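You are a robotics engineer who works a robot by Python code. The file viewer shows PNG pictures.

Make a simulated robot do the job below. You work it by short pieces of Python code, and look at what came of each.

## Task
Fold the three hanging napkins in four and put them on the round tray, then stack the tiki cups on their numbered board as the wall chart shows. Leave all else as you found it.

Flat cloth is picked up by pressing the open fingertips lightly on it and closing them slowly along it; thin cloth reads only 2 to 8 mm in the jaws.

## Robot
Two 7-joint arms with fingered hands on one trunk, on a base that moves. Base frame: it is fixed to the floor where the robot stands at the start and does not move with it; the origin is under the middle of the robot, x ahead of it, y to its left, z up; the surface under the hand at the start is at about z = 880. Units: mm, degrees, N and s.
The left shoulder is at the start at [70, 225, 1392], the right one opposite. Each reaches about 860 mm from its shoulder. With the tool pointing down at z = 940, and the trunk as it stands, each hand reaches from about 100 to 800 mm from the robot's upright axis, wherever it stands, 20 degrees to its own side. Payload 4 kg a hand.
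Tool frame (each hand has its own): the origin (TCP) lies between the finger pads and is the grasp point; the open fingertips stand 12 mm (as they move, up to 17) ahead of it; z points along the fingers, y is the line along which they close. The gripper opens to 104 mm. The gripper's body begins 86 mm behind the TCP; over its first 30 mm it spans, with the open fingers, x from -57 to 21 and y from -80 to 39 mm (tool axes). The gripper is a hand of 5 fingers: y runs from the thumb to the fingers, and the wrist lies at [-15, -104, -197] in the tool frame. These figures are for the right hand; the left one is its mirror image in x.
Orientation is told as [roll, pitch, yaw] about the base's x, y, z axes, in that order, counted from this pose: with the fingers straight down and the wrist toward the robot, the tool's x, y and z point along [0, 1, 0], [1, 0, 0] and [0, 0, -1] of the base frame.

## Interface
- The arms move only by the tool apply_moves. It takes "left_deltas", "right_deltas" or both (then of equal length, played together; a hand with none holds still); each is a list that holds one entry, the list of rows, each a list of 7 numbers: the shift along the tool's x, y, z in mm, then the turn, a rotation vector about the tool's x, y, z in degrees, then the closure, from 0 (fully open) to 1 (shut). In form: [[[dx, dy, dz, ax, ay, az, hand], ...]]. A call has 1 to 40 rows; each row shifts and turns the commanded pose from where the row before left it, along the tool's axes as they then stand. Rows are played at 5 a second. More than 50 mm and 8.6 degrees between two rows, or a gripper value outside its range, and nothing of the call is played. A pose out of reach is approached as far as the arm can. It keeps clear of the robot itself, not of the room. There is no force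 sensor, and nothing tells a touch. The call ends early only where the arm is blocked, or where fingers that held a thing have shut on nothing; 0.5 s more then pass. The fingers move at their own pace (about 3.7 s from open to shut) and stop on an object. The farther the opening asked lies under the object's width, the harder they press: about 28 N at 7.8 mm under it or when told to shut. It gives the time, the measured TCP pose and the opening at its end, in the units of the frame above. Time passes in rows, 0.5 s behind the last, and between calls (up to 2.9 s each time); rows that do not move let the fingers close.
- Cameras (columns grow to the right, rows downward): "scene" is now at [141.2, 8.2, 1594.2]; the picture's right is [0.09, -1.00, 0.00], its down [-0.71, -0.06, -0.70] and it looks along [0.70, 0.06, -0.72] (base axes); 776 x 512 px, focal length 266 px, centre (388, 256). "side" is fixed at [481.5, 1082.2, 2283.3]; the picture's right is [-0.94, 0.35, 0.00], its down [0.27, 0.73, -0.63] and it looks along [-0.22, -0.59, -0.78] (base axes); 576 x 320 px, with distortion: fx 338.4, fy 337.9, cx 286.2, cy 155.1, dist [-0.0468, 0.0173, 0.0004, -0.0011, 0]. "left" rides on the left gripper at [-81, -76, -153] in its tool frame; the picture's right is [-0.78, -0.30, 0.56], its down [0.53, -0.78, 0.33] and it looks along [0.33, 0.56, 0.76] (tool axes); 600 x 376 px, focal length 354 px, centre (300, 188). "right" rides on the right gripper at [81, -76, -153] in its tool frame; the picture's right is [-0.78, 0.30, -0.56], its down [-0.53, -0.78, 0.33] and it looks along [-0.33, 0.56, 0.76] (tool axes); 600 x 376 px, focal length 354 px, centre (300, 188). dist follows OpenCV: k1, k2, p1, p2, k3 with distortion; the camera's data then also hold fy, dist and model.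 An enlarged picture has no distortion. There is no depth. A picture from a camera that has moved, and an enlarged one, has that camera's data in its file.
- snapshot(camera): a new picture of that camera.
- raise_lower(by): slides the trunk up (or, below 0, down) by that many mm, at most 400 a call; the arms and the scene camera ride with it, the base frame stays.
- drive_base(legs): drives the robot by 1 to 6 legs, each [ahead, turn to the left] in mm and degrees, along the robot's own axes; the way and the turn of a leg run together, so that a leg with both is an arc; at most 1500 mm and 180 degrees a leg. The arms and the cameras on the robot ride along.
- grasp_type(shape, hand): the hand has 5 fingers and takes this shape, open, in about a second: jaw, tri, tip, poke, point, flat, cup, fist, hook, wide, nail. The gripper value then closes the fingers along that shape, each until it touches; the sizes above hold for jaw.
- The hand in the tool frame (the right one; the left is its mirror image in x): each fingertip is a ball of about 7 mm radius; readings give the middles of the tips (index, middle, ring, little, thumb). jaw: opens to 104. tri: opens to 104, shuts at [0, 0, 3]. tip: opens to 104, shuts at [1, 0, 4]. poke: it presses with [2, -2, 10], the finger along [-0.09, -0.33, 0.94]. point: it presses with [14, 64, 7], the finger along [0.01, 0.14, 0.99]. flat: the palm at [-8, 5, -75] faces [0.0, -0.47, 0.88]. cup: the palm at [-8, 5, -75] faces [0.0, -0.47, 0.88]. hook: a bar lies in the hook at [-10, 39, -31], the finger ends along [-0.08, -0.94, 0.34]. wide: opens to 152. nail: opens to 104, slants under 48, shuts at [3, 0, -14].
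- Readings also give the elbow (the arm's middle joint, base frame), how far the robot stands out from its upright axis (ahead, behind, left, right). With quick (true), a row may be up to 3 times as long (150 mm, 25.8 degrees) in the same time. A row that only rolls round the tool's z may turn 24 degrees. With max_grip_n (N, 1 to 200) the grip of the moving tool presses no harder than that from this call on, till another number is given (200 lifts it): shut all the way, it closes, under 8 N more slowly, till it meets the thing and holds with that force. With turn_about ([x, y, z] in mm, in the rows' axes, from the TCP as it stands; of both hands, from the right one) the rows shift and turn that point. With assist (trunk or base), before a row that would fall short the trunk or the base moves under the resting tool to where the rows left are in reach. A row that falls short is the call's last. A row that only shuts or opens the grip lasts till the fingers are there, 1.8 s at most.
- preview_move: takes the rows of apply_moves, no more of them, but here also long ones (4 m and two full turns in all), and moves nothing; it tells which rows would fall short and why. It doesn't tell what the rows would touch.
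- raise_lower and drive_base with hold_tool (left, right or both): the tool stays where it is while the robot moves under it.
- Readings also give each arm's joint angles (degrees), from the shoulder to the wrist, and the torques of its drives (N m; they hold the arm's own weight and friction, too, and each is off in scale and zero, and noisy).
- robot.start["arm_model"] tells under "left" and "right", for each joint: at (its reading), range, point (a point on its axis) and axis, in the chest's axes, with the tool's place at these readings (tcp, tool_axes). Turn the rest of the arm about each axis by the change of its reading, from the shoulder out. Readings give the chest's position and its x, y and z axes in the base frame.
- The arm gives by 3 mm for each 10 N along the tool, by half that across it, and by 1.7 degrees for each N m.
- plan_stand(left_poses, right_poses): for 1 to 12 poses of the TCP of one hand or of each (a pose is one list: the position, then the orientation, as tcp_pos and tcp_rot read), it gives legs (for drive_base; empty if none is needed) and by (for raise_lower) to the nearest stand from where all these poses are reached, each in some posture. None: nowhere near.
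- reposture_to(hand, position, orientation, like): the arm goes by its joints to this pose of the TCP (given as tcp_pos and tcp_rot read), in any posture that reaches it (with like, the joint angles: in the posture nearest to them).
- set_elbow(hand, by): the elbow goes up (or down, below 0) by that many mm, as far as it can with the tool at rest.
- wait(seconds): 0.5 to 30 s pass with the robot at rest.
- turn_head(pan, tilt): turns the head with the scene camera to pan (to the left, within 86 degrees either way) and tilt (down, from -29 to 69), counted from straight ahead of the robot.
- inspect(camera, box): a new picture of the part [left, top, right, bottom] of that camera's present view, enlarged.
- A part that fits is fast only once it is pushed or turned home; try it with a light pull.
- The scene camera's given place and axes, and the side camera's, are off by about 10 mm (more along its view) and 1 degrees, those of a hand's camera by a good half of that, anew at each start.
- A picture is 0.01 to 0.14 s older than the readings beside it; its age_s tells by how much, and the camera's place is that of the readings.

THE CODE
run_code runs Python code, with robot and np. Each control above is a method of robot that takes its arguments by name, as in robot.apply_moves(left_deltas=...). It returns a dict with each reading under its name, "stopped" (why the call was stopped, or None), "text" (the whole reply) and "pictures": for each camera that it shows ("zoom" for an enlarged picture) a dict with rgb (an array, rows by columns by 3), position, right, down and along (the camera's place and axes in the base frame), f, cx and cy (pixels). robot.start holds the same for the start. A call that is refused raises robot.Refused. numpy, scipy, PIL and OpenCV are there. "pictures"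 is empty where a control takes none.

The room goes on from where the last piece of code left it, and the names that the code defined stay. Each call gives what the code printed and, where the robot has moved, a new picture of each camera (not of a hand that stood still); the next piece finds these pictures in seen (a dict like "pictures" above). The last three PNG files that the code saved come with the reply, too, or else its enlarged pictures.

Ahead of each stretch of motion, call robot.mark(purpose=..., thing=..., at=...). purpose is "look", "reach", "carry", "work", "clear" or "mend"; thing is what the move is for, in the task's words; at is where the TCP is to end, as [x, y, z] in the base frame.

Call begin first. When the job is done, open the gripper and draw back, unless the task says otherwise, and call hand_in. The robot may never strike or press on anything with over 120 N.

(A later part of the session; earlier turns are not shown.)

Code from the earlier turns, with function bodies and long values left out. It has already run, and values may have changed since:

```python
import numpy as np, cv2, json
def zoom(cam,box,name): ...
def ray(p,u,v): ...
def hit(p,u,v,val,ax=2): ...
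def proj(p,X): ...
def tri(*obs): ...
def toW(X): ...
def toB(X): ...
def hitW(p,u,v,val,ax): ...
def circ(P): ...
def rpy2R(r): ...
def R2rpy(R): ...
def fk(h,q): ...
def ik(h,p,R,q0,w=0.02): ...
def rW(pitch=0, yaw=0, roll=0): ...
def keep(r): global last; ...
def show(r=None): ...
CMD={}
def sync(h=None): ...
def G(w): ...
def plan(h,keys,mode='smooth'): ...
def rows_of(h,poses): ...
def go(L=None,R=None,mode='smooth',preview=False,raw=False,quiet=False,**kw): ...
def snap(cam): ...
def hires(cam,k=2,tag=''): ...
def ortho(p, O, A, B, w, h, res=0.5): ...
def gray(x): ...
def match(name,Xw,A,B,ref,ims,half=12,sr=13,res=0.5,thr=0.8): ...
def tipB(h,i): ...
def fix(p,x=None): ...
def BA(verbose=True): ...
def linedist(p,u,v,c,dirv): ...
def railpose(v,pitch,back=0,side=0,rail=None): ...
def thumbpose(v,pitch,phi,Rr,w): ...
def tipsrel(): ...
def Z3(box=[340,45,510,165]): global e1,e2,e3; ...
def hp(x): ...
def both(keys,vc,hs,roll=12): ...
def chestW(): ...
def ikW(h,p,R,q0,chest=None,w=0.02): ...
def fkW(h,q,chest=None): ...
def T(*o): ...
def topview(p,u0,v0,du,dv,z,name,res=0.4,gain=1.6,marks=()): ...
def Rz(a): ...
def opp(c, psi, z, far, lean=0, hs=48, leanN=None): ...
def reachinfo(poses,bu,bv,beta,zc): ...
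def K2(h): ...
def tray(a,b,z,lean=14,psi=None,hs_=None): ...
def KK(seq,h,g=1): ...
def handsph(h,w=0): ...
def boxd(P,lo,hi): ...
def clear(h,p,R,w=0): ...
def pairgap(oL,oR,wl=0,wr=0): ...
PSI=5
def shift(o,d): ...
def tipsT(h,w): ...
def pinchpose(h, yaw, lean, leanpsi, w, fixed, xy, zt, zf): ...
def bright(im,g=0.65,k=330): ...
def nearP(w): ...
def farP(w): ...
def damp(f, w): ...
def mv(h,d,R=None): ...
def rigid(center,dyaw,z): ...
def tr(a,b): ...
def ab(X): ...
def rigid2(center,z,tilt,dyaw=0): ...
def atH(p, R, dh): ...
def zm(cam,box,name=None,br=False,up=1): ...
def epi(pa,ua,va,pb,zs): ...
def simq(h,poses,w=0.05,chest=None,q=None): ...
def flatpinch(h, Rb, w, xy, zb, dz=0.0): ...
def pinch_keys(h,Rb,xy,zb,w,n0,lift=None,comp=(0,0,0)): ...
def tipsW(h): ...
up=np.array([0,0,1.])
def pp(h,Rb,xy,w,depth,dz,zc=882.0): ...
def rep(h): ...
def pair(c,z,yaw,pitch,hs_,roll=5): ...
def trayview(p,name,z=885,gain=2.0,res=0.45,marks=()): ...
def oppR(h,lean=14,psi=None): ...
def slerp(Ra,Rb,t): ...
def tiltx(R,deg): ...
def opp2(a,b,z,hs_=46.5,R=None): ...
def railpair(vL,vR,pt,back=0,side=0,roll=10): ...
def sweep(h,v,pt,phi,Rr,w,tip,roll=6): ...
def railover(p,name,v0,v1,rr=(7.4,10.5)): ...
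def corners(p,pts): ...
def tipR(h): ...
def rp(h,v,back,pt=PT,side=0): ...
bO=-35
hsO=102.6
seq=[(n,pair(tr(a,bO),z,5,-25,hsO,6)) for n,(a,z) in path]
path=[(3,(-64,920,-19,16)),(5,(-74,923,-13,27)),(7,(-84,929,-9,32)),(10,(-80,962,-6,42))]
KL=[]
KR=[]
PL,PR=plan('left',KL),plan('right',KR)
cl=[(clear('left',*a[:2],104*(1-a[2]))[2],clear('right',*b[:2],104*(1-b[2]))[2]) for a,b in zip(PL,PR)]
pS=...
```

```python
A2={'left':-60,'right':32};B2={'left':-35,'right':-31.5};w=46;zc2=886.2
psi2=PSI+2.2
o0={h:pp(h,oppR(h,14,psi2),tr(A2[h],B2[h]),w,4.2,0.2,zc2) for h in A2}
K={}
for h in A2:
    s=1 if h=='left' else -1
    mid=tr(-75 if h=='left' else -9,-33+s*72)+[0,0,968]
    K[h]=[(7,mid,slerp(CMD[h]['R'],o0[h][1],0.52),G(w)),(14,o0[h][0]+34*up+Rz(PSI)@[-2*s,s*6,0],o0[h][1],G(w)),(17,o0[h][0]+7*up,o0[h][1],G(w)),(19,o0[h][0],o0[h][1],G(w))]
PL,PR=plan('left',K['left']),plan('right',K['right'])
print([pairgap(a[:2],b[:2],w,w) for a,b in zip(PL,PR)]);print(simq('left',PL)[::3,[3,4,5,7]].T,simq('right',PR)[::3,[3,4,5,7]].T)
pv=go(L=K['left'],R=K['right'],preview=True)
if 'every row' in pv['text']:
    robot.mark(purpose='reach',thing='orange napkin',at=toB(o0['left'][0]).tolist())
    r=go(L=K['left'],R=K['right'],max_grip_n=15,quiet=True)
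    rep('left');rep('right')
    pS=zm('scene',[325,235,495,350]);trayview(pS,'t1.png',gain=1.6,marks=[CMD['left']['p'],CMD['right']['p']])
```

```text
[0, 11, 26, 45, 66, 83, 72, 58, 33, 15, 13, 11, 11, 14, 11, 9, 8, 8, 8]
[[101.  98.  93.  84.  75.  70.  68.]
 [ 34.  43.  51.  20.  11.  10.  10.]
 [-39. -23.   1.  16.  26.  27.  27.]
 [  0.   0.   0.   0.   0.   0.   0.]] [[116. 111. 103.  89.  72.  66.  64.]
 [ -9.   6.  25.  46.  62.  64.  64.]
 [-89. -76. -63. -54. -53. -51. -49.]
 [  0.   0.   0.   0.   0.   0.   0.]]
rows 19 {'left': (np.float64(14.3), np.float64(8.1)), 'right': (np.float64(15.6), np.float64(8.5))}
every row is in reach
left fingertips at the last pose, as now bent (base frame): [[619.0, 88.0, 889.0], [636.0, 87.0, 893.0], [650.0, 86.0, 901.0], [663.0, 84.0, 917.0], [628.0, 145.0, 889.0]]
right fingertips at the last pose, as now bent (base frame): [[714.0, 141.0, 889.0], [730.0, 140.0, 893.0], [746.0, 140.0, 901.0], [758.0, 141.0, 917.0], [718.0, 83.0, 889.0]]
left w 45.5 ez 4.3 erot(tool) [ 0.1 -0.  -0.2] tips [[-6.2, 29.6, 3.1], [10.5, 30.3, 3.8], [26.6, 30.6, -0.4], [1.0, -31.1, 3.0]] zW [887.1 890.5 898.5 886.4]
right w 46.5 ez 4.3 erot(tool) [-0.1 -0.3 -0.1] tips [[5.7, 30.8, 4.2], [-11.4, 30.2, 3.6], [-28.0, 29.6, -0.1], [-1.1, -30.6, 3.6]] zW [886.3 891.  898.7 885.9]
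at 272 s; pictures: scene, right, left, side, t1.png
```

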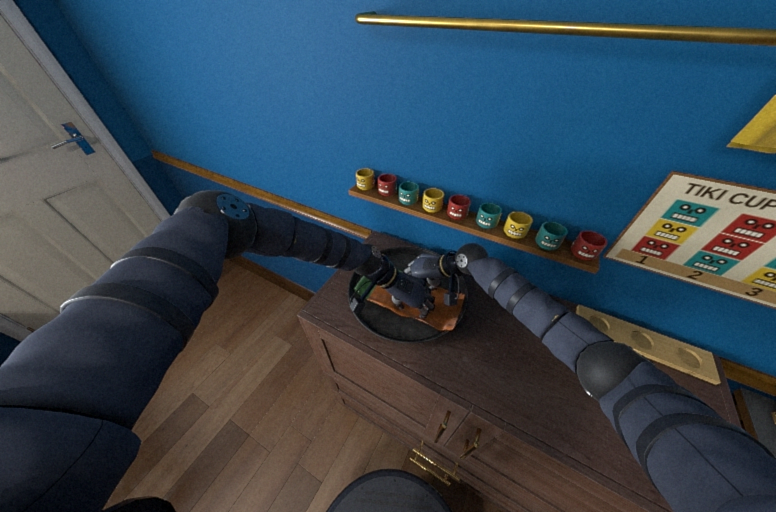

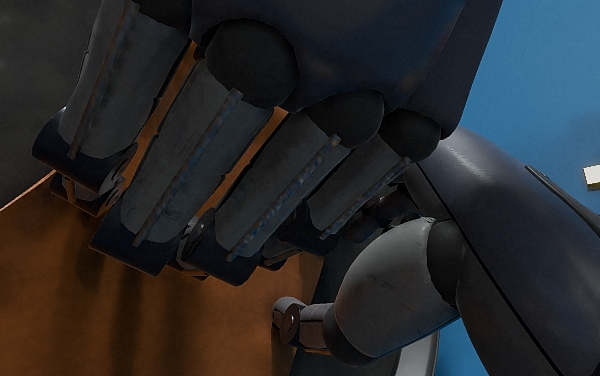

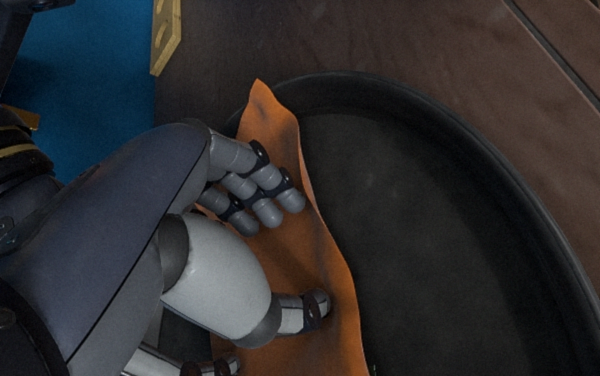

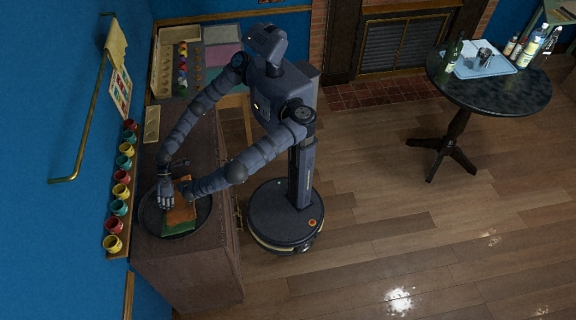

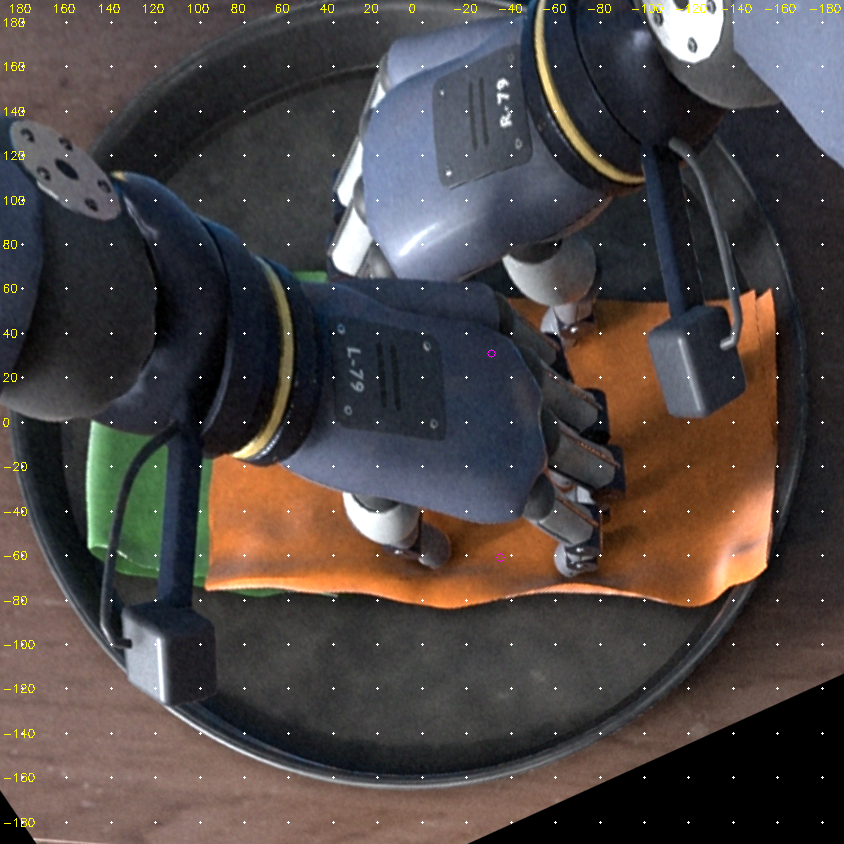

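```python
o1={h:pp(h,oppR(h,14,psi2),tr(A2[h],B2[h]),26,4.5,1.8 if h=='left' else 1.5,zc2) for h in A2}
robot.mark(purpose='work',thing='orange napkin',at=toB(o1['left'][0]).tolist())
r=go(L=[(5,*o1['left'],G(26))],R=[(5,*o1['right'],G(26))],mode='lin',quiet=True)
rep('left');rep('right');show()
pS=zm('scene',[325,235,495,350]);trayview(pS,'t1.png',gain=1.6,marks=[CMD['left']['p'],CMD['right']['p']])
zm('left',[160,140,430,350],'z2.png',br=True);pD=zm('side',[130,160,225,240],'z3.png',br=True,up=1.5)
```

```text
left w 19.5 ez 2.5 erot(tool) [-0.   0.1 -0. ] tips [[-4.8, 13.1, 2.9], [11.2, 15.8, 2.7], [27.3, 13.4, 0.6], [0.4, -7.8, 0.0]] zW [885.8 890.2 895.9 887.7]
right w 20.8 ez 3.1 erot(tool) [ 0.1 -0.1  0.2] tips [[4.1, 15.3, 3.5], [-10.7, 17.1, 3.1], [-27.8, 13.6, -0.5], [-0.2, -9.5, 1.5]] zW [886.1 890.3 897.6 886.7]
t 273.7 stopped None
left W [597.1 218.7 895.4] rpyW [ 14.2  -6.1 -84.3] w 19.5 q [  83.   13. -130.   66.  -10.   31.   63.] tips [[-4.8, 13.1, 2.9], [11.2, 15.8, 2.7], [0.4, -7.8, 0.0]]
right W [688.2 231.4 896. ] rpyW [-14.2  -5.5  98.4] w 20.8 q [ 47.  19. -56.  64.  70. -46. -54.] tips [[4.1, 15.3, 3.5], [-10.7, 17.1, 3.1], [-0.2, -9.5, 1.5]]
chest W [  89.4    7.5 1326.8] hdg 24.509999999999998
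at 274 s; pictures: scene, right, left, side, t1.png, z2.png, z3.png
```

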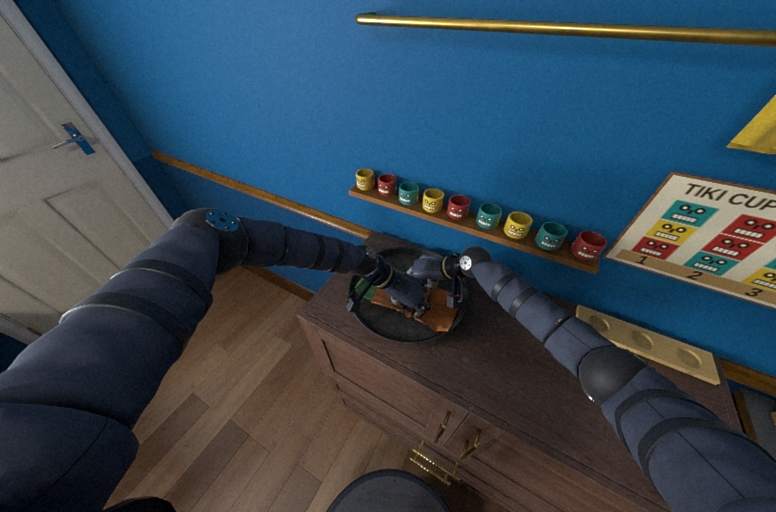

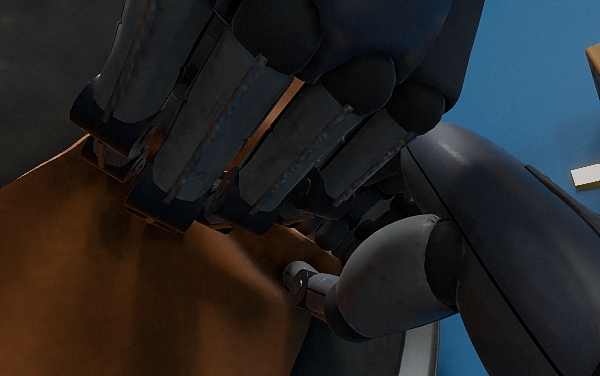

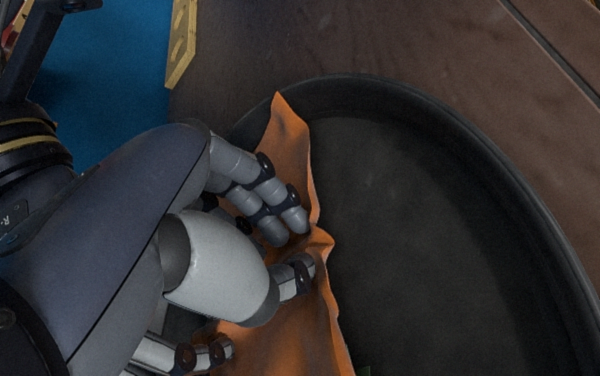

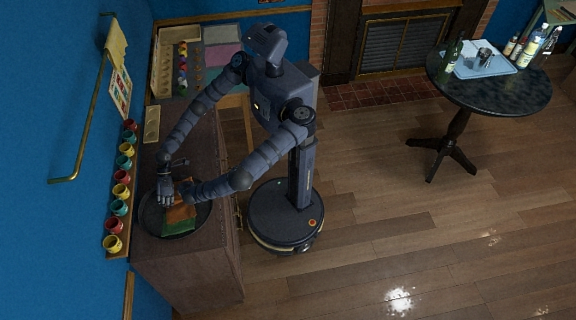

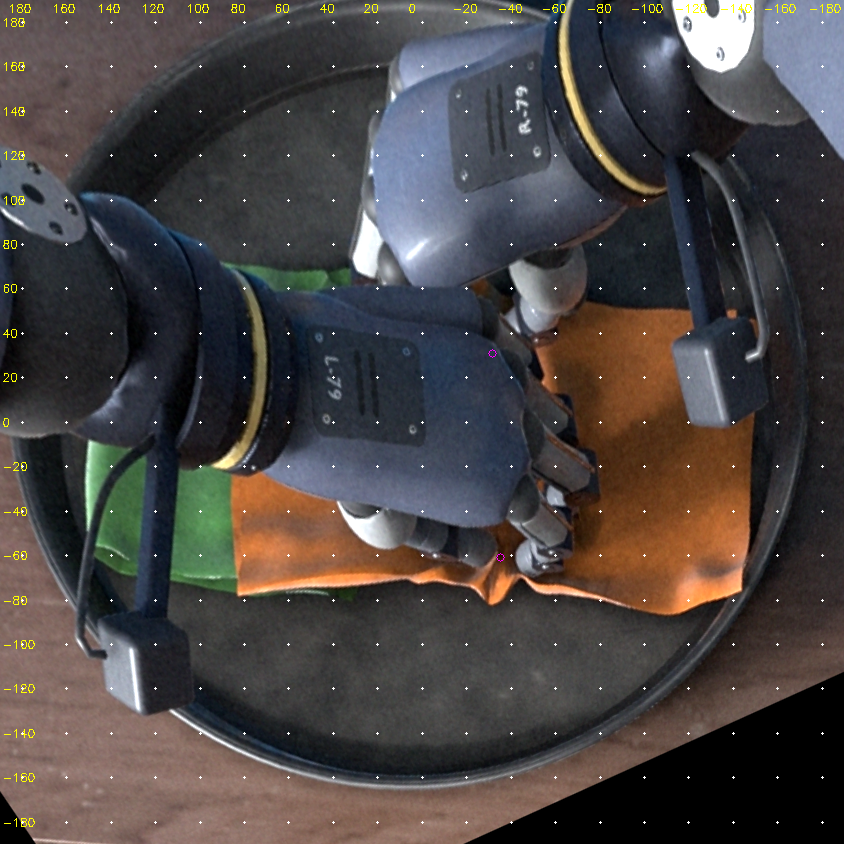

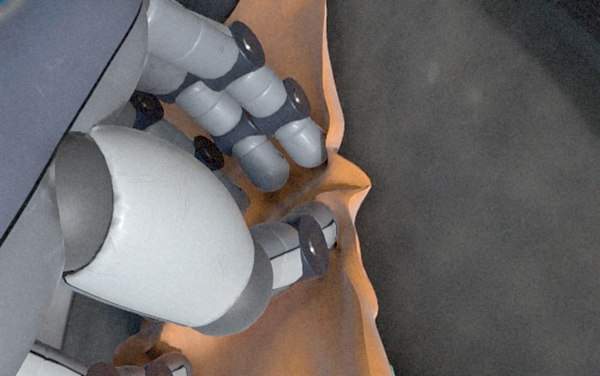

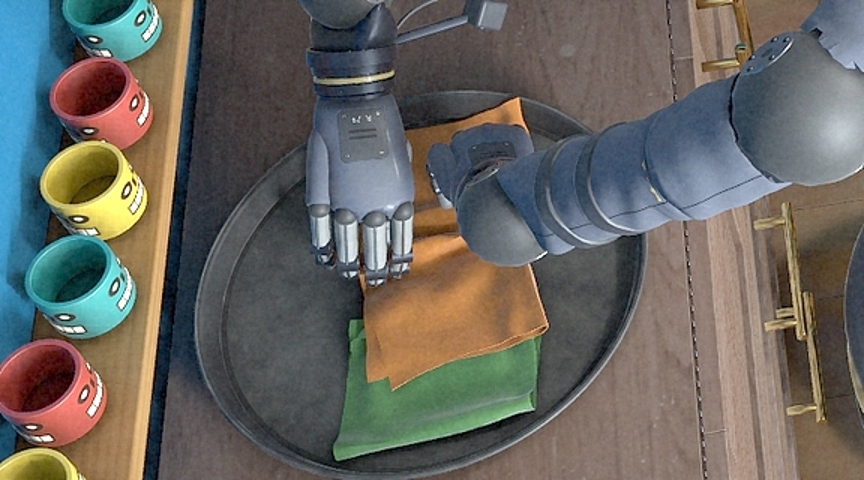

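```python
K={};RH={h:CMD[h]['R'] for h in A2};P0={h:CMD[h]['p'].copy() for h in A2}
for h,dg in (('left',4),('right',3.5)):
    p=P0[h];R1=tiltx(RH[h],dg)
    K[h]=[(5,p,R1,1),(8,p+1*up,R1,1),(11,p+10*up,R1,1),(15,p+45*up,RH[h],1),(20,p+107*up,RH[h],1),(23,p+140*up+Rz(PSI)@[2,4,0],RH[h],1)]
robot.mark(purpose='work',thing='orange napkin',at=toB(K['left'][-1][1]).tolist())
pv=go(L=K['left'],R=K['right'],mode='lin',preview=True)
if 'every row' in pv['text']:
    r=go(L=K['left'],R=K['right'],mode='lin',quiet=True)
    rep('left');rep('right');show()
    pS=zm('scene',[355,230,465,325],'z1.png',br=True)
    pl=zm('left',[200,160,480,376],'z2.png',br=True);pD=zm('side',[135,155,205,215],'z3.png',br=True,up=1.5)
```

```text
rows 23 {'left': (np.float64(12.4), np.float64(1.0)), 'right': (np.float64(12.4), np.float64(0.9))}
every row is in reach
left fingertips at the last pose, as now bent (base frame): [[622.0, 104.0, 1031.0], [639.0, 103.0, 1034.0], [653.0, 108.0, 1041.0], [665.0, 107.0, 1057.0], [629.0, 131.0, 1032.0]]
right fingertips at the last pose, as now bent (base frame): [[715.0, 135.0, 1030.0], [732.0, 133.0, 1035.0], [747.0, 128.0, 1042.0], [758.0, 128.0, 1057.0], [720.0, 105.0, 1030.0]]
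left w 4.7 ez 1.0 erot(tool) [ 0.  -0.1  0.1] tips [[-5.9, 8.9, 3.0], [11.1, 6.9, 3.0], [27.0, 4.8, 0.2], [0.3, -4.1, 1.2]] zW [1023.5 1027.4 1033.7 1025.4]
right w 5.2 ez 0.8 erot(tool) [0.  0.1 0.1] tips [[5.9, 9.4, 4.2], [-10.8, 8.9, 2.9], [-28.1, 5.0, 0.6], [-0.3, -2.5, 1.3]] zW [1022.1 1027.4 1033.4 1025.3]
t 279.1 stopped None
left W [ 599.   222.6 1033.9] rpyW [ 14.   -6.  -84.4] w 4.7 q [ 103.   17. -132.   80.   -9.   33.   74.] tips [[-5.9, 8.9, 3.0], [11.1, 6.9, 3.0], [0.3, -4.1, 1.2]]
right W [ 690.4  234.8 1033.7] rpyW [-14.   -5.6  98.5] w 5.2 q [ 56.  23. -53.  78.  68. -60. -39.] tips [[5.9, 9.4, 4.2], [-10.8, 8.9, 2.9], [-0.3, -2.5, 1.3]]
chest W [  90.7    7.8 1326.8] hdg 24.509999999999998
at 280 s; pictures: scene, right, left, side, z1.png, z2.png, z3.png
```

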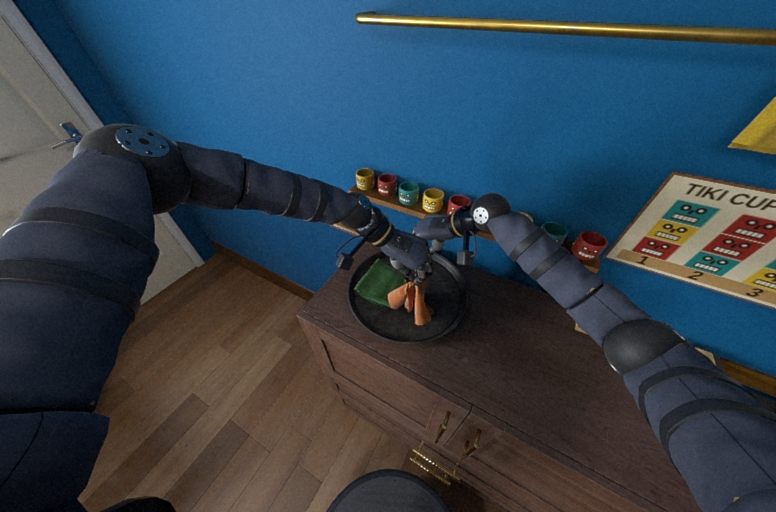

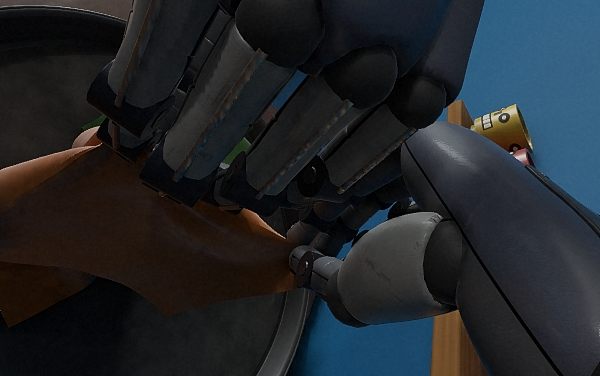

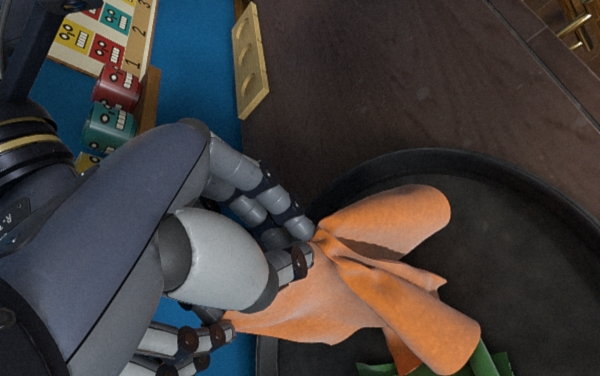

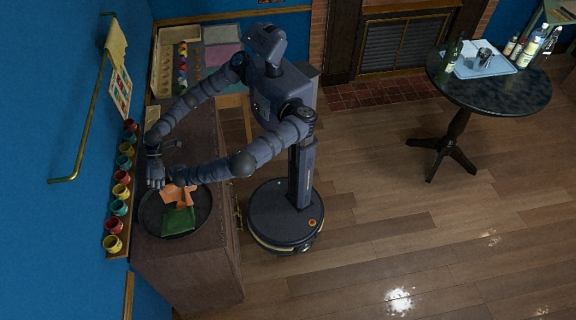

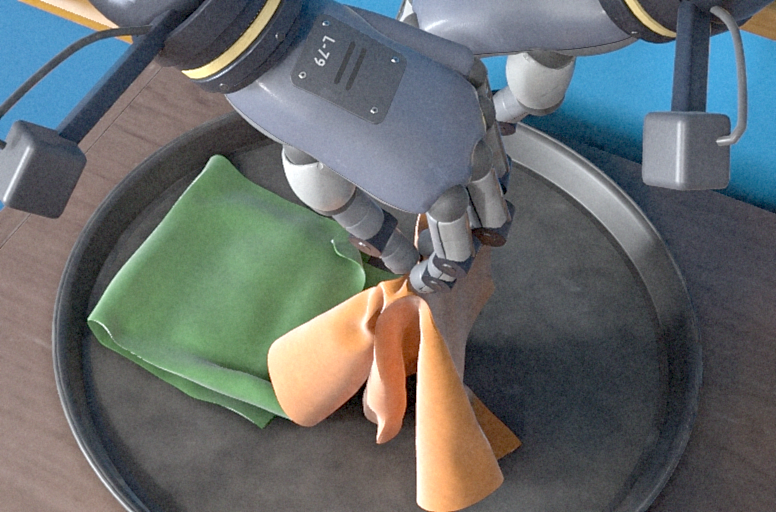

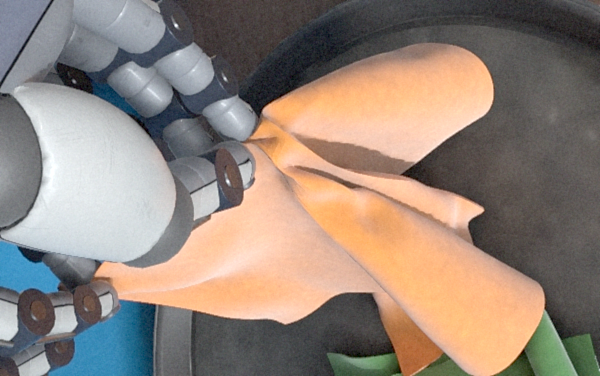

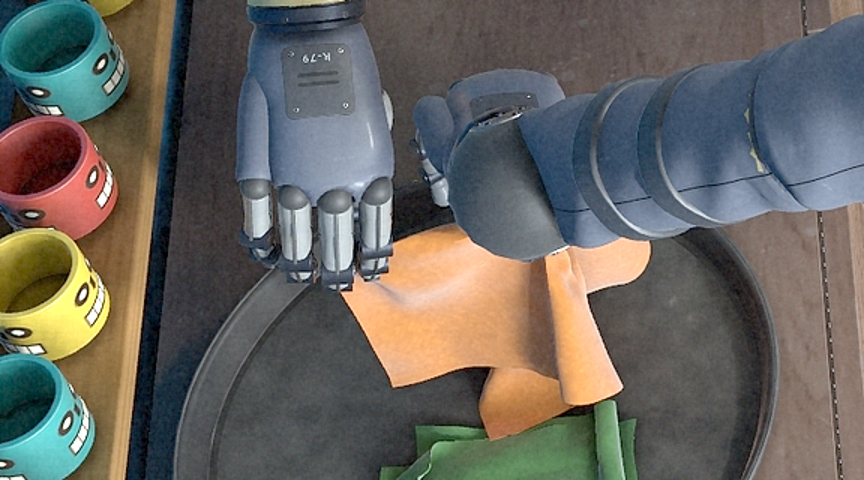

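```python
sync()
dl=np.array([-45,0,165.])
pL,pR=CMD['left']['p'],CMD['right']['p'];RL0,RR0=CMD['left']['R'],CMD['right']['R']
RLf=rW(0,10,-65);RRf=rW(-5,10,6)
KL=[(7,pL+dl,RL0,1),(10,pL+dl+[0,0,0],RL0,G(22)),(13,pL+dl+[-8,45,14],slerp(RL0,RLf,0.12),G(30)),(20,[565,345,1150],slerp(RL0,RLf,0.55),G(40)),(28,[600,330,1075],RLf,G(44))]
KR=[(7,pR+dl,RR0,1),(13,pR+dl+[0,-5,5],RR0,1),(20,[640,205,1222],slerp(RR0,RRf,0.5),1),(28,[632,190,1235],RRf,1)]
PL,PR=plan('left',KL),plan('right',KR)
print([pairgap(a[:2],b[:2],30,0) for a,b in zip(PL,PR)])
print(simq('left',PL)[::3]);print(simq('right',PR)[::3])
pv=go(L=KL,R=KR,preview=True)
```

```text
[11, 10, 10, 10, 10, 10, 11, 11, 11, 11, 7, 11, 4, 11, 22, 44, 66, 85, 101, 113, 122, 131, 142, 153, 165, 174, 181, 185]
[[ 106.   18. -133.   83.   -9.   33.   76.    0.]
 [ 119.   21. -133.   92.   -8.   36.   82.    0.]
 [ 127.   23. -133.   95.   -7.   40.   86.    0.]
 [ 127.   23. -133.   95.   -7.   40.   86.    0.]
 [ 127.   30. -135.   92.   -2.   46.   90.    0.]
 [ 121.   34. -137.   86.    5.   49.   96.    0.]
 [ 113.   37. -138.   80.   13.   50.  103.    0.]
 [ 106.   38. -137.   79.   22.   44.  111.    0.]
 [  99.   39. -135.   81.   33.   36.  118.    0.]
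 [  94.   39. -132.   82.   41.   30.  121.    0.]]
[[  57.   23.  -53.   81.   68.  -62.  -37.    0.]
 [  64.   24.  -51.   89.   69.  -71.  -28.    0.]
 [  69.   24.  -49.   91.   71.  -76.  -23.    0.]
 [  70.   24.  -49.   92.   71.  -77.  -23.    0.]
 [  70.   24.  -49.   92.   72.  -77.  -23.    0.]
 [  69.   26.  -48.   98.   64.  -78.   -6.    0.]
 [  68.   25.  -48.  105.   50.  -85.   22.    0.]
 [  68.   23.  -48.  108.   41.  -96.   42.    0.]
 [  70.   19.  -49.  108.   34. -108.   60.    0.]
 [  75.   19.  -55.  106.   37. -112.   74.    0.]]
rows 28 {'left': (np.float64(33.4), np.float64(7.9)), 'right': (np.float64(33.0), np.float64(8.4))}
every row is in reach
left fingertips at the last pose, as now bent (base frame): [[656.0, 220.0, 1079.0], [654.0, 227.0, 1064.0], [651.0, 237.0, 1050.0], [653.0, 254.0, 1041.0], [643.0, 224.0, 1074.0]]
right fingertips at the last pose, as now bent (base frame): [[664.0, 89.0, 1232.0], [663.0, 72.0, 1231.0], [660.0, 55.0, 1232.0], [661.0, 38.0, 1243.0], [651.0, 82.0, 1233.0]]
at 282 s; pictures: scene, side
```

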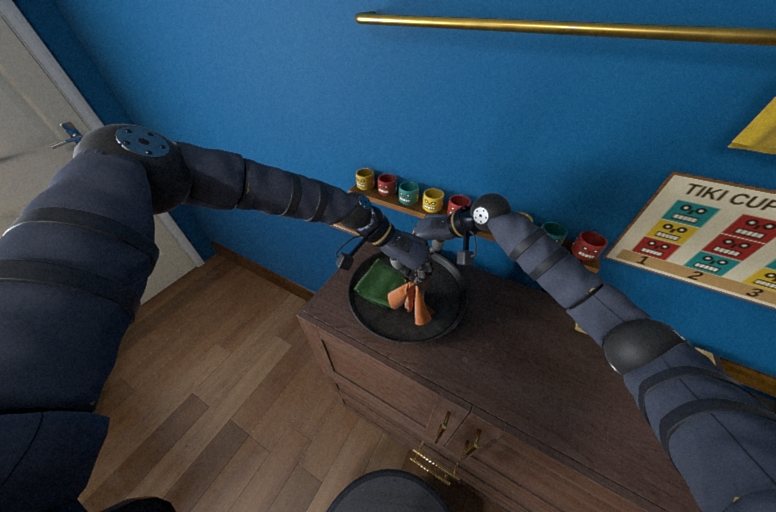

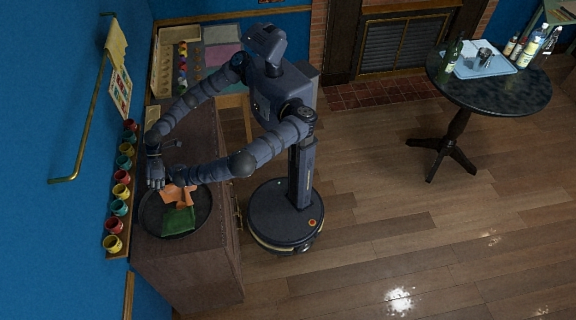

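```python
RRf=rW(-12,12,8)
KR=[(7,pR+dl,RR0,1),(13,pR+dl+[0,-5,5],RR0,1),(20,[642,205,1218],slerp(RR0,RRf,0.5),1),(28,[636,190,1228],RRf,1)]
KL[2]=(13,pL+dl+[-14,45,14],slerp(RL0,RLf,0.10),G(30))
PL,PR=plan('left',KL),plan('right',KR)
print(min(pairgap(a[:2],b[:2],30,0) for a,b in zip(PL,PR)))
robot.mark(purpose='mend',thing='orange napkin',at=toB(KL[-1][1]).tolist())
r=go(L=KL,R=KR)
pS=zm('scene',[340,130,540,330],'z1.png',br=True)
pD=zm('side',[110,110,220,210],'z3.png',br=True,up=1.5)
```

```text
10
left err [-0.2  0.7 -1. ] [ 0.1  0.  -0.1]
right err [-0.3  0.6 -0.1] [-0.2 -0.5  0.1]
t 288.8 stopped None
left W [ 599.8  330.7 1074. ] rpyW [-64.9   0.    9.9] w 42.6 q [  88.   42. -122.   82.   26.   27.  131.] tips [[-6.4, 27.9, 3.8], [11.0, 28.9, 4.8], [0.6, -30.1, 2.4]]
right W [ 635.7  190.6 1227.9] rpyW [  7.7 -12.4  12.2] w 4.4 q [  66.   18.  -50.  112.   24. -110.   68.] tips [[6.0, 9.8, 4.1], [-10.9, 7.8, 2.9], [-0.3, -2.5, 1.3]]
chest W [  90.6    8.1 1326.7] hdg 24.509999999999998
at 289 s; pictures: scene, right, left, side, z1.png, z3.png
```

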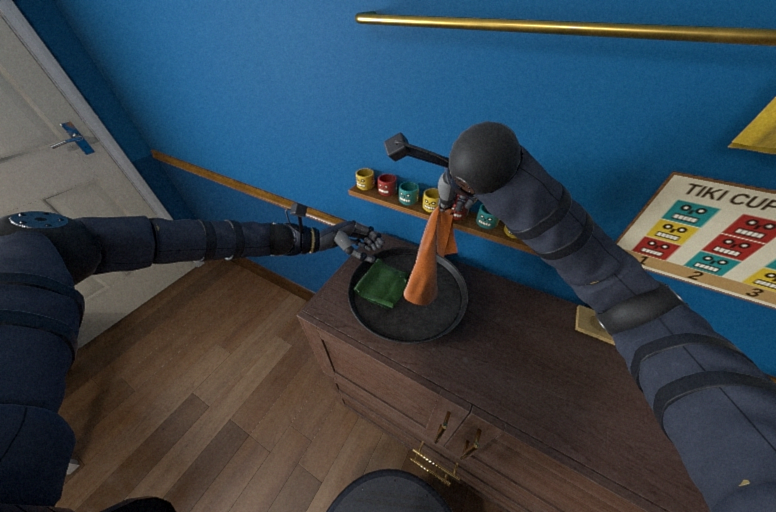

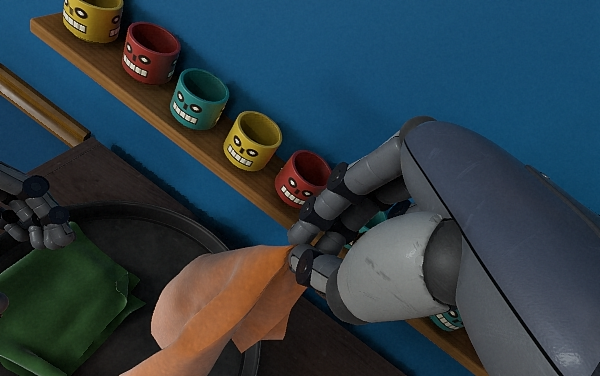

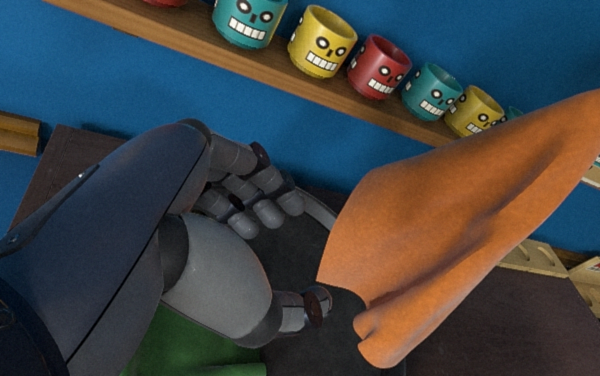

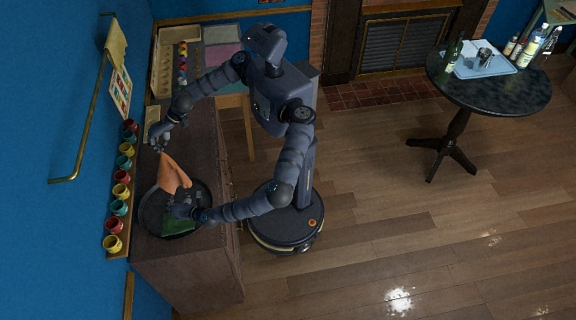

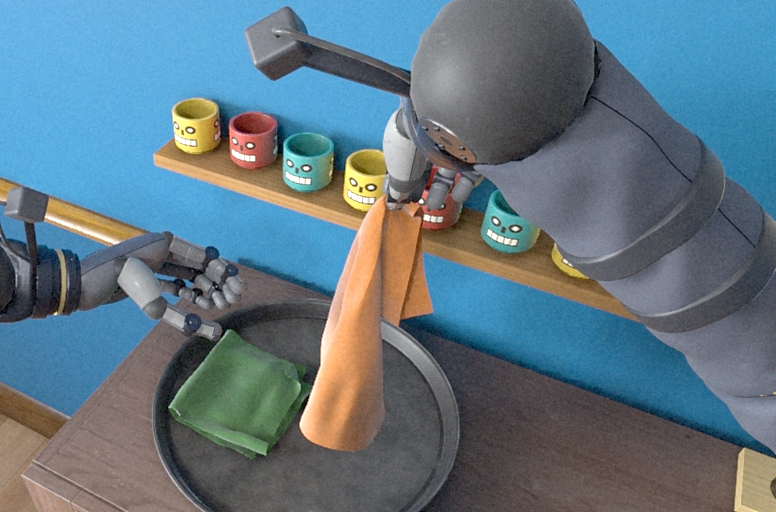

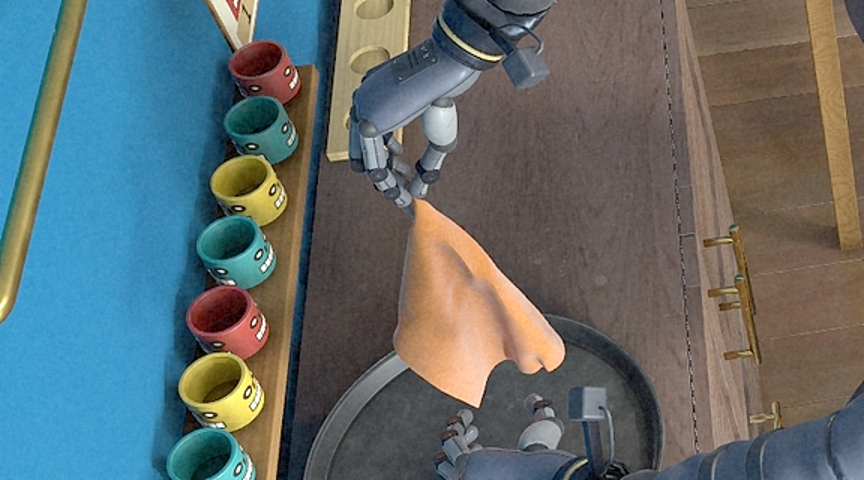

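```python
r=keep(robot.wait(seconds=1.5))
hl=zm('left',[290,230,450,376],'z1.png',br=True,up=1.6)
hd=zm('side',[155,170,195,200],'z2.png',br=True,up=1.6)
hs_=zm('scene',[395,270,450,312],'z3.png',br=True)
hr=zm('right',[90,230,320,376])
```

```text
at 292 s; pictures: scene, side, z1.png, z2.png, z3.png
```

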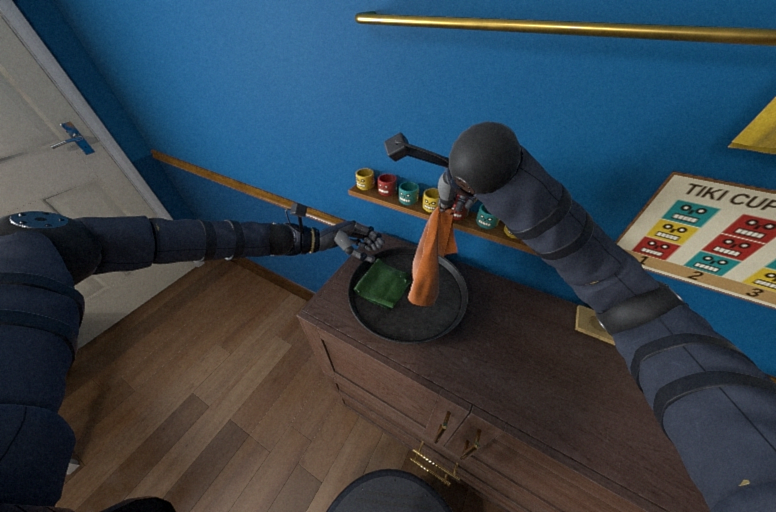

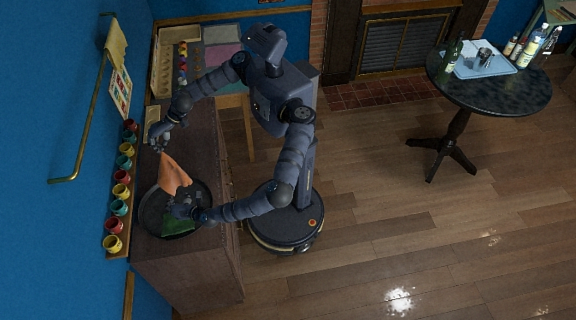

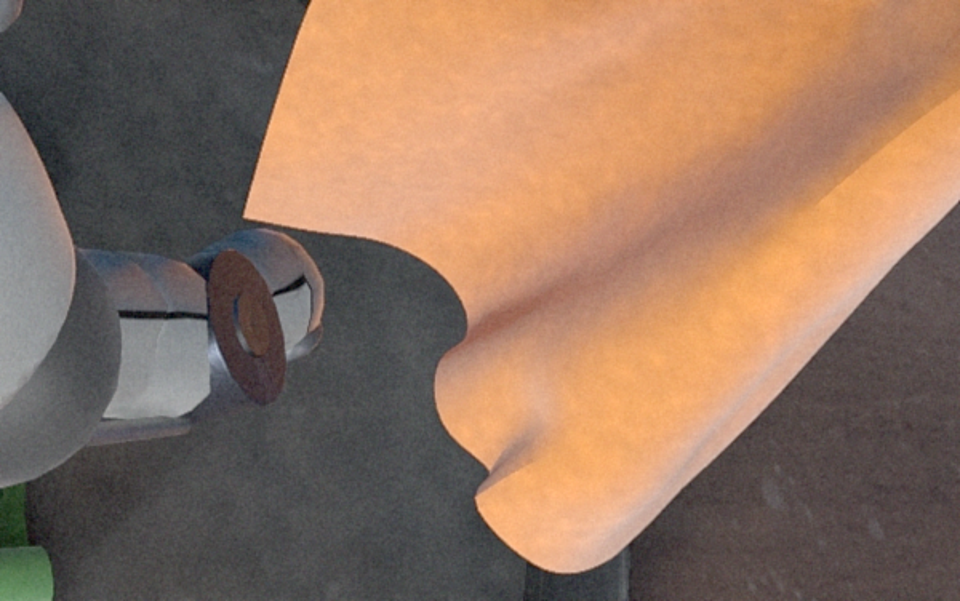

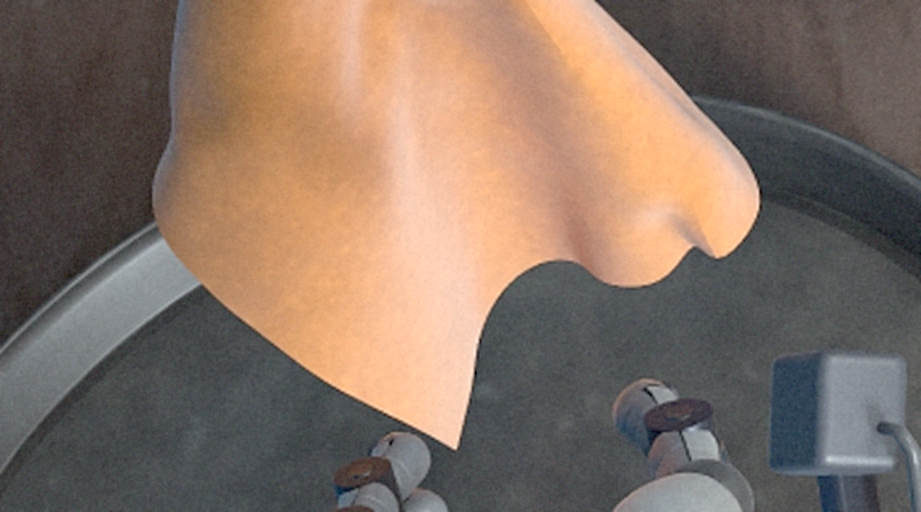

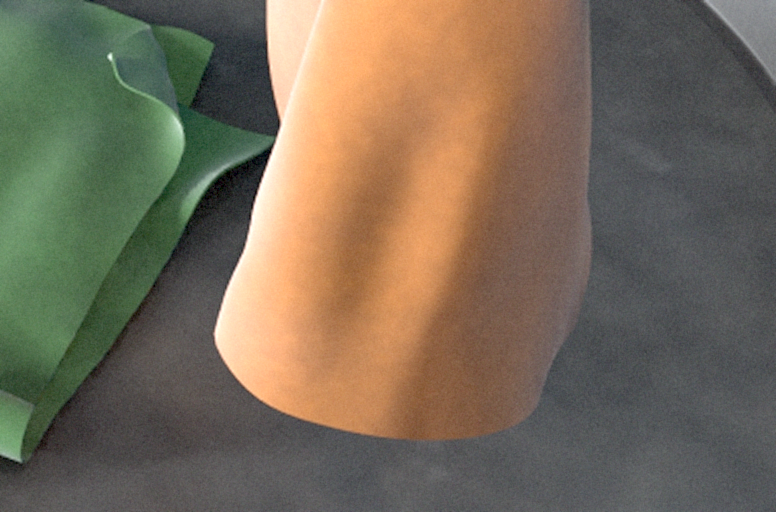

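```python
P=[]
for nm,a,b in [('corner',(243,218),(457,450)),('m1',(380,240),(490,305)),('m2',(450,285),(530,268)),('valley',(467,335),(575,262)),('ridge',(436,390),(635,288)),('notch',(490,470),(693,247)),('r2',(476,497),(718,258))]:
    X,e=T((hl,a[0]/1.6,a[1]/1.6),(hd,b[0]/1.6,b[1]/1.6));P.append(X);print(nm,X.round(1),e,round(np.linalg.norm(X-CMD['right']['p'])))
P=np.array(P);print(np.cumsum(np.linalg.norm(np.diff(P,axis=0),axis=1)))
print(T((hl,476/1.6,497/1.6),(hs_,214,335)),T((hl,565/1.6,573/1.6),(hs_,330,430)))
# cone-constraint reconstruction from the left picture
pts=[(243,218),(310,232),(380,240),(425,262),(455,295),(467,335),(443,358),(435,395),(450,435),(490,470),(476,497),(500,540),(565,573)]
f=fix(hl);Pp=CMD['right']['p']+CMD['right']['R']@[0,0,3]
for L0 in (245,250):
  s=0;prev=None;out=[]
  for x,y in pts:
    o,d=ray(f,x/1.6,y/1.6);o=toW(o);d=toW(d);d/=np.linalg.norm(d)
    for it in range(4):
        ss=s if prev is None or it==0 else s+np.linalg.norm(X-prev)
        Rr=np.hypot(L0,125-ss);b_=d@(o-Pp);t=-b_+np.sqrt(b_*b_-((o-Pp)@(o-Pp)-Rr*Rr));X=o+t*d
    if prev is not None: s+=np.linalg.norm(X-prev)
    prev=X;out.append(np.r_[X,s].round(0))
  print(np.array(out))
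```

```text
corner [635.5 255.6 975.7] [0.5, 0.5] 261
m1 [626.3 224.2 988.2] [5.4, 5.4] 242
m2 [615.6 212.7 990.4] [3.5, 3.5] 240
valley [603.3 214.1 992.6] [3.5, 3.5] 239
ridge [ 584.2  238.6 1009.2] [5.0, 5.0] 230
notch [575.7 211.5 987.1] [6.1, 6.1] 249
r2 [569.2 218.4 989.4] [6.8, 6.8] 249
[ 35.   50.8  63.3  98.6 134.5 144.3]
(array([573.9, 221.1, 985.4]), [1.6, 1.6]) (array([565.7, 193.1, 977.1]), [2.1, 2.1])
[[647. 242. 955.   0.]
 [643. 227. 960.  16.]
 [640. 211. 964.  33.]
 [634. 202. 968.  45.]
 [625. 198. 971.  55.]
 [613. 201. 975.  67.]
 [606. 214. 980.  83.]
 [596. 223. 984.  97.]
 [587. 224. 987. 106.]
 [580. 217. 988. 116.]
 [574. 225. 991. 126.]
 [565. 223. 993. 135.]
 [560. 209. 992. 150.]]
[[650. 238. 950.   0.]
 [645. 223. 955.  16.]
 [642. 207. 960.  34.]
 [636. 198. 963.  45.]
 [627. 194. 966.  56.]
 [616. 197. 970.  68.]
 [608. 209. 974.  83.]
 [598. 217. 978.  97.]
 [589. 218. 981. 106.]
 [582. 211. 982. 116.]
 [576. 219. 984. 126.]
 [567. 217. 986. 135.]
 [561. 203. 986. 151.]]
at 292 s; pictures: none, as the robot has not moved
```

```python
zt=np.array([0.33,-0.9,-0.33]);zt/=np.linalg.norm(zt)
yt=np.array([0.94,0.34,-0.1]);yt-=zt*(yt@zt);yt/=np.linalg.norm(yt);xt=np.cross(yt,zt)
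Rg=np.stack([xt,yt,zt],1);print(R2rpy(Rg),xt.round(2))
pg=np.array([586.5,213,1009.]);w=52
KL=[(6,pg-45*zt,Rg,G(w)),(10,pg,Rg,G(w))]
PL=plan('left',KL);print([clear('left',*a[:2],w)[2] for a in PL],[pairgap(a[:2],(CMD['right']['p'],CMD['right']['R']),w,0) for a in PL],simq('left',PL)[-1])
pv=go(L=KL,preview=True)
if 'every row' in pv['text']:
    robot.mark(purpose='mend',thing='orange napkin',at=toB(pg).tolist())
    r=go(L=KL)
    hl=zm('left',[200,140,440,350],'z1.png',br=True,up=1.4)
    hd=zm('side',[150,160,205,205],'z2.png',br=True,up=1.6)
    hs_=zm('scene',[375,255,455,315],'z3.png',br=True)
```

```text
[-70.9   5.   21.9] [-0.2  0.3 -0.9]
[134, 127, 119, 109, 100, 95, 92, 91, 89, 88] [180, 178, 177, 177, 177, 177, 174, 165, 158, 153] [ 49.  40. -81.  96.  27.  -5. 113.   0.]
rows 10 {'left': (np.float64(19.2), np.float64(3.3))}
every row is in reach
left fingertips at the last pose, as now bent (base frame): [[643.0, 113.0, 1011.0], [641.0, 118.0, 995.0], [639.0, 127.0, 980.0], [636.0, 143.0, 970.0], [586.0, 103.0, 1011.0]]
left err [-0.1  0.4 -0.6] [0.2 0.1 0. ]
t 293.9 stopped None
left W [ 586.4  213.4 1008.4] rpyW [-70.7   5.   21.9] w 51.2 q [ 48.  40. -80.  96.  31.  -5. 108.] tips [[-6.1, 32.6, 3.6], [11.0, 32.7, 3.1], [0.4, -33.7, 3.6]]
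right W [ 636.1  190.6 1227.7] rpyW [  7.7 -12.3  12.3] w 4.4 q [  66.   18.  -50.  112.   24. -110.   68.] tips [[6.0, 9.8, 4.1], [-10.9, 7.8, 2.9], [-0.3, -2.5, 1.3]]
chest W [  90.8    7.8 1326.7] hdg 24.509999999999998
at 294 s; pictures: scene, left, side, z1.png, z2.png, z3.png
```

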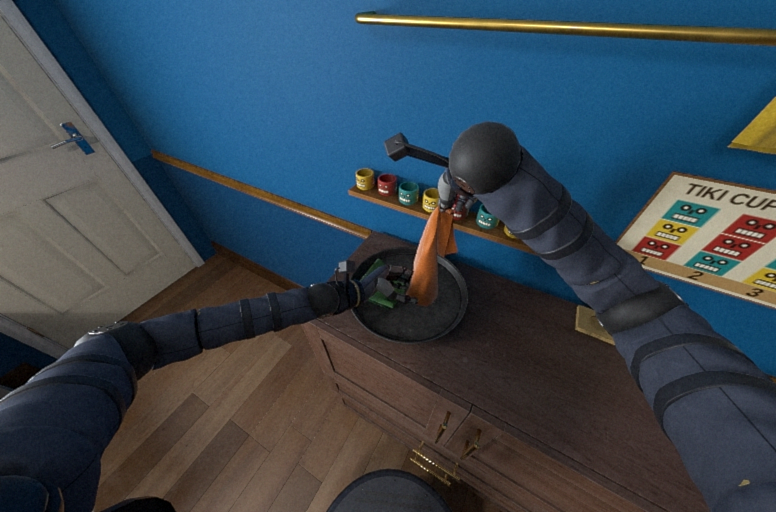

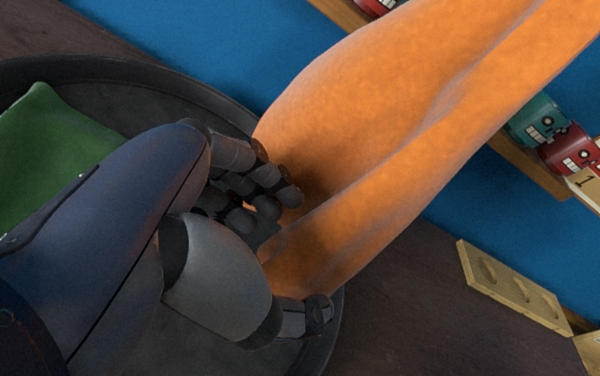

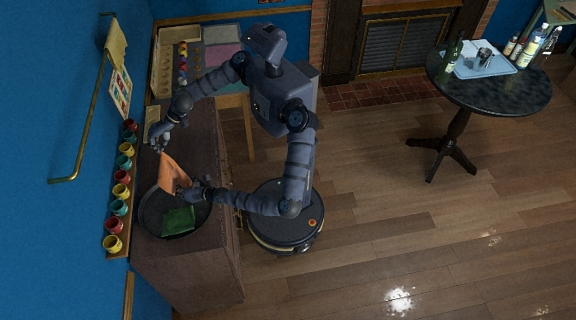

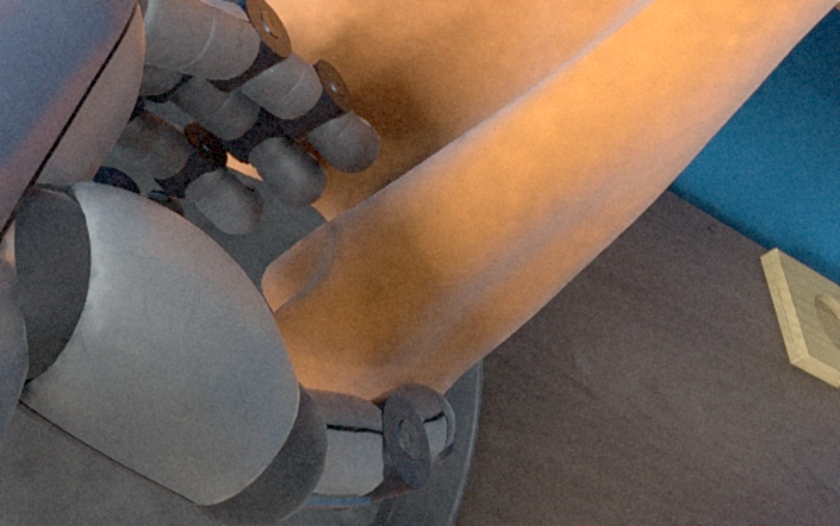

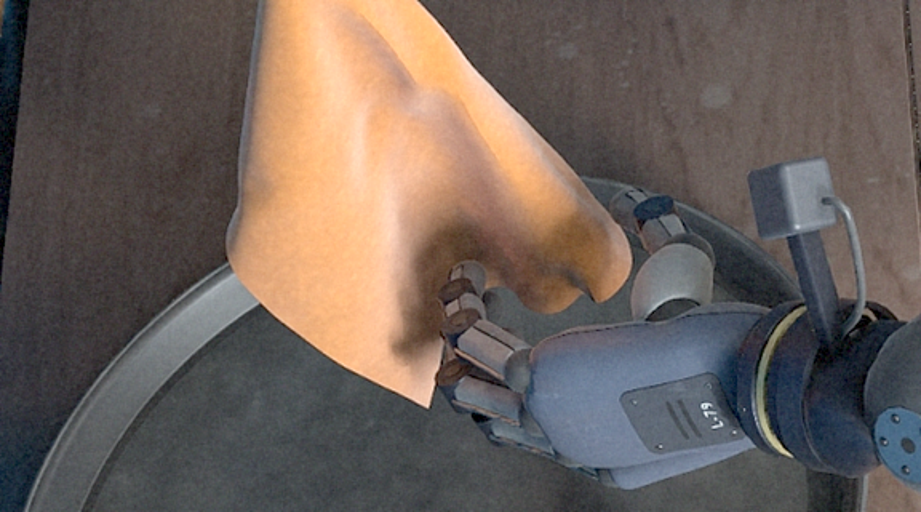

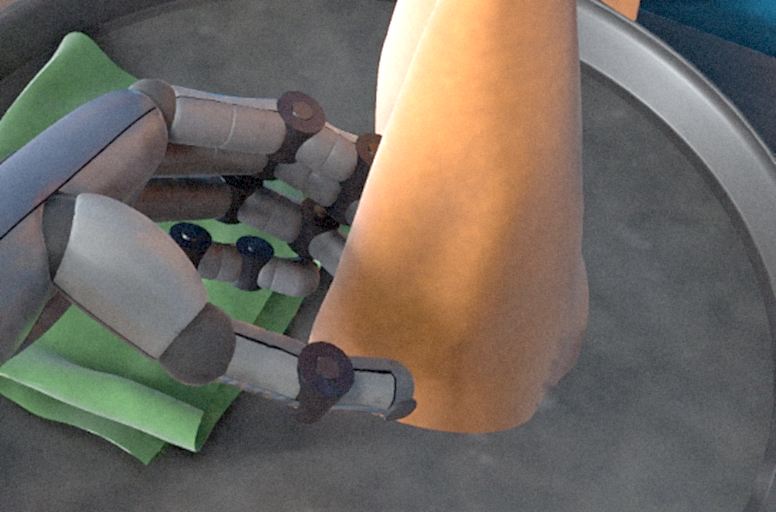

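```python
bO=-42
oF=pair(tr(25,bO),1085,5,-20,110,8);oF['left']=(oF['left'][0]-[0,0,10],oF['left'][1])
pl0=CMD['left']['p'];Rl0=CMD['left']['R'];pr0=CMD['right']['p'];Rr0=CMD['right']['R']
KL=[(9,pl0,Rl0,1),(12,pl0,Rl0,1)]
r=go(L=KL,mode='lin',max_grip_n=14,quiet=True);rep('left')
hl=zm('left',[200,140,440,350],'z1.png',br=True,up=1.4)
```

```text
left w 7.8 ez -0.3 erot(tool) [-0.   0.1  0. ] tips [[-6.4, 11.2, 4.2], [11.0, 9.6, 1.3], [28.2, 8.4, -0.1], [-1.9, -0.7, -0.2]] zW [1005.4  990.1  974.5 1003.6]
at 298 s; pictures: scene, left, side, z1.png
```

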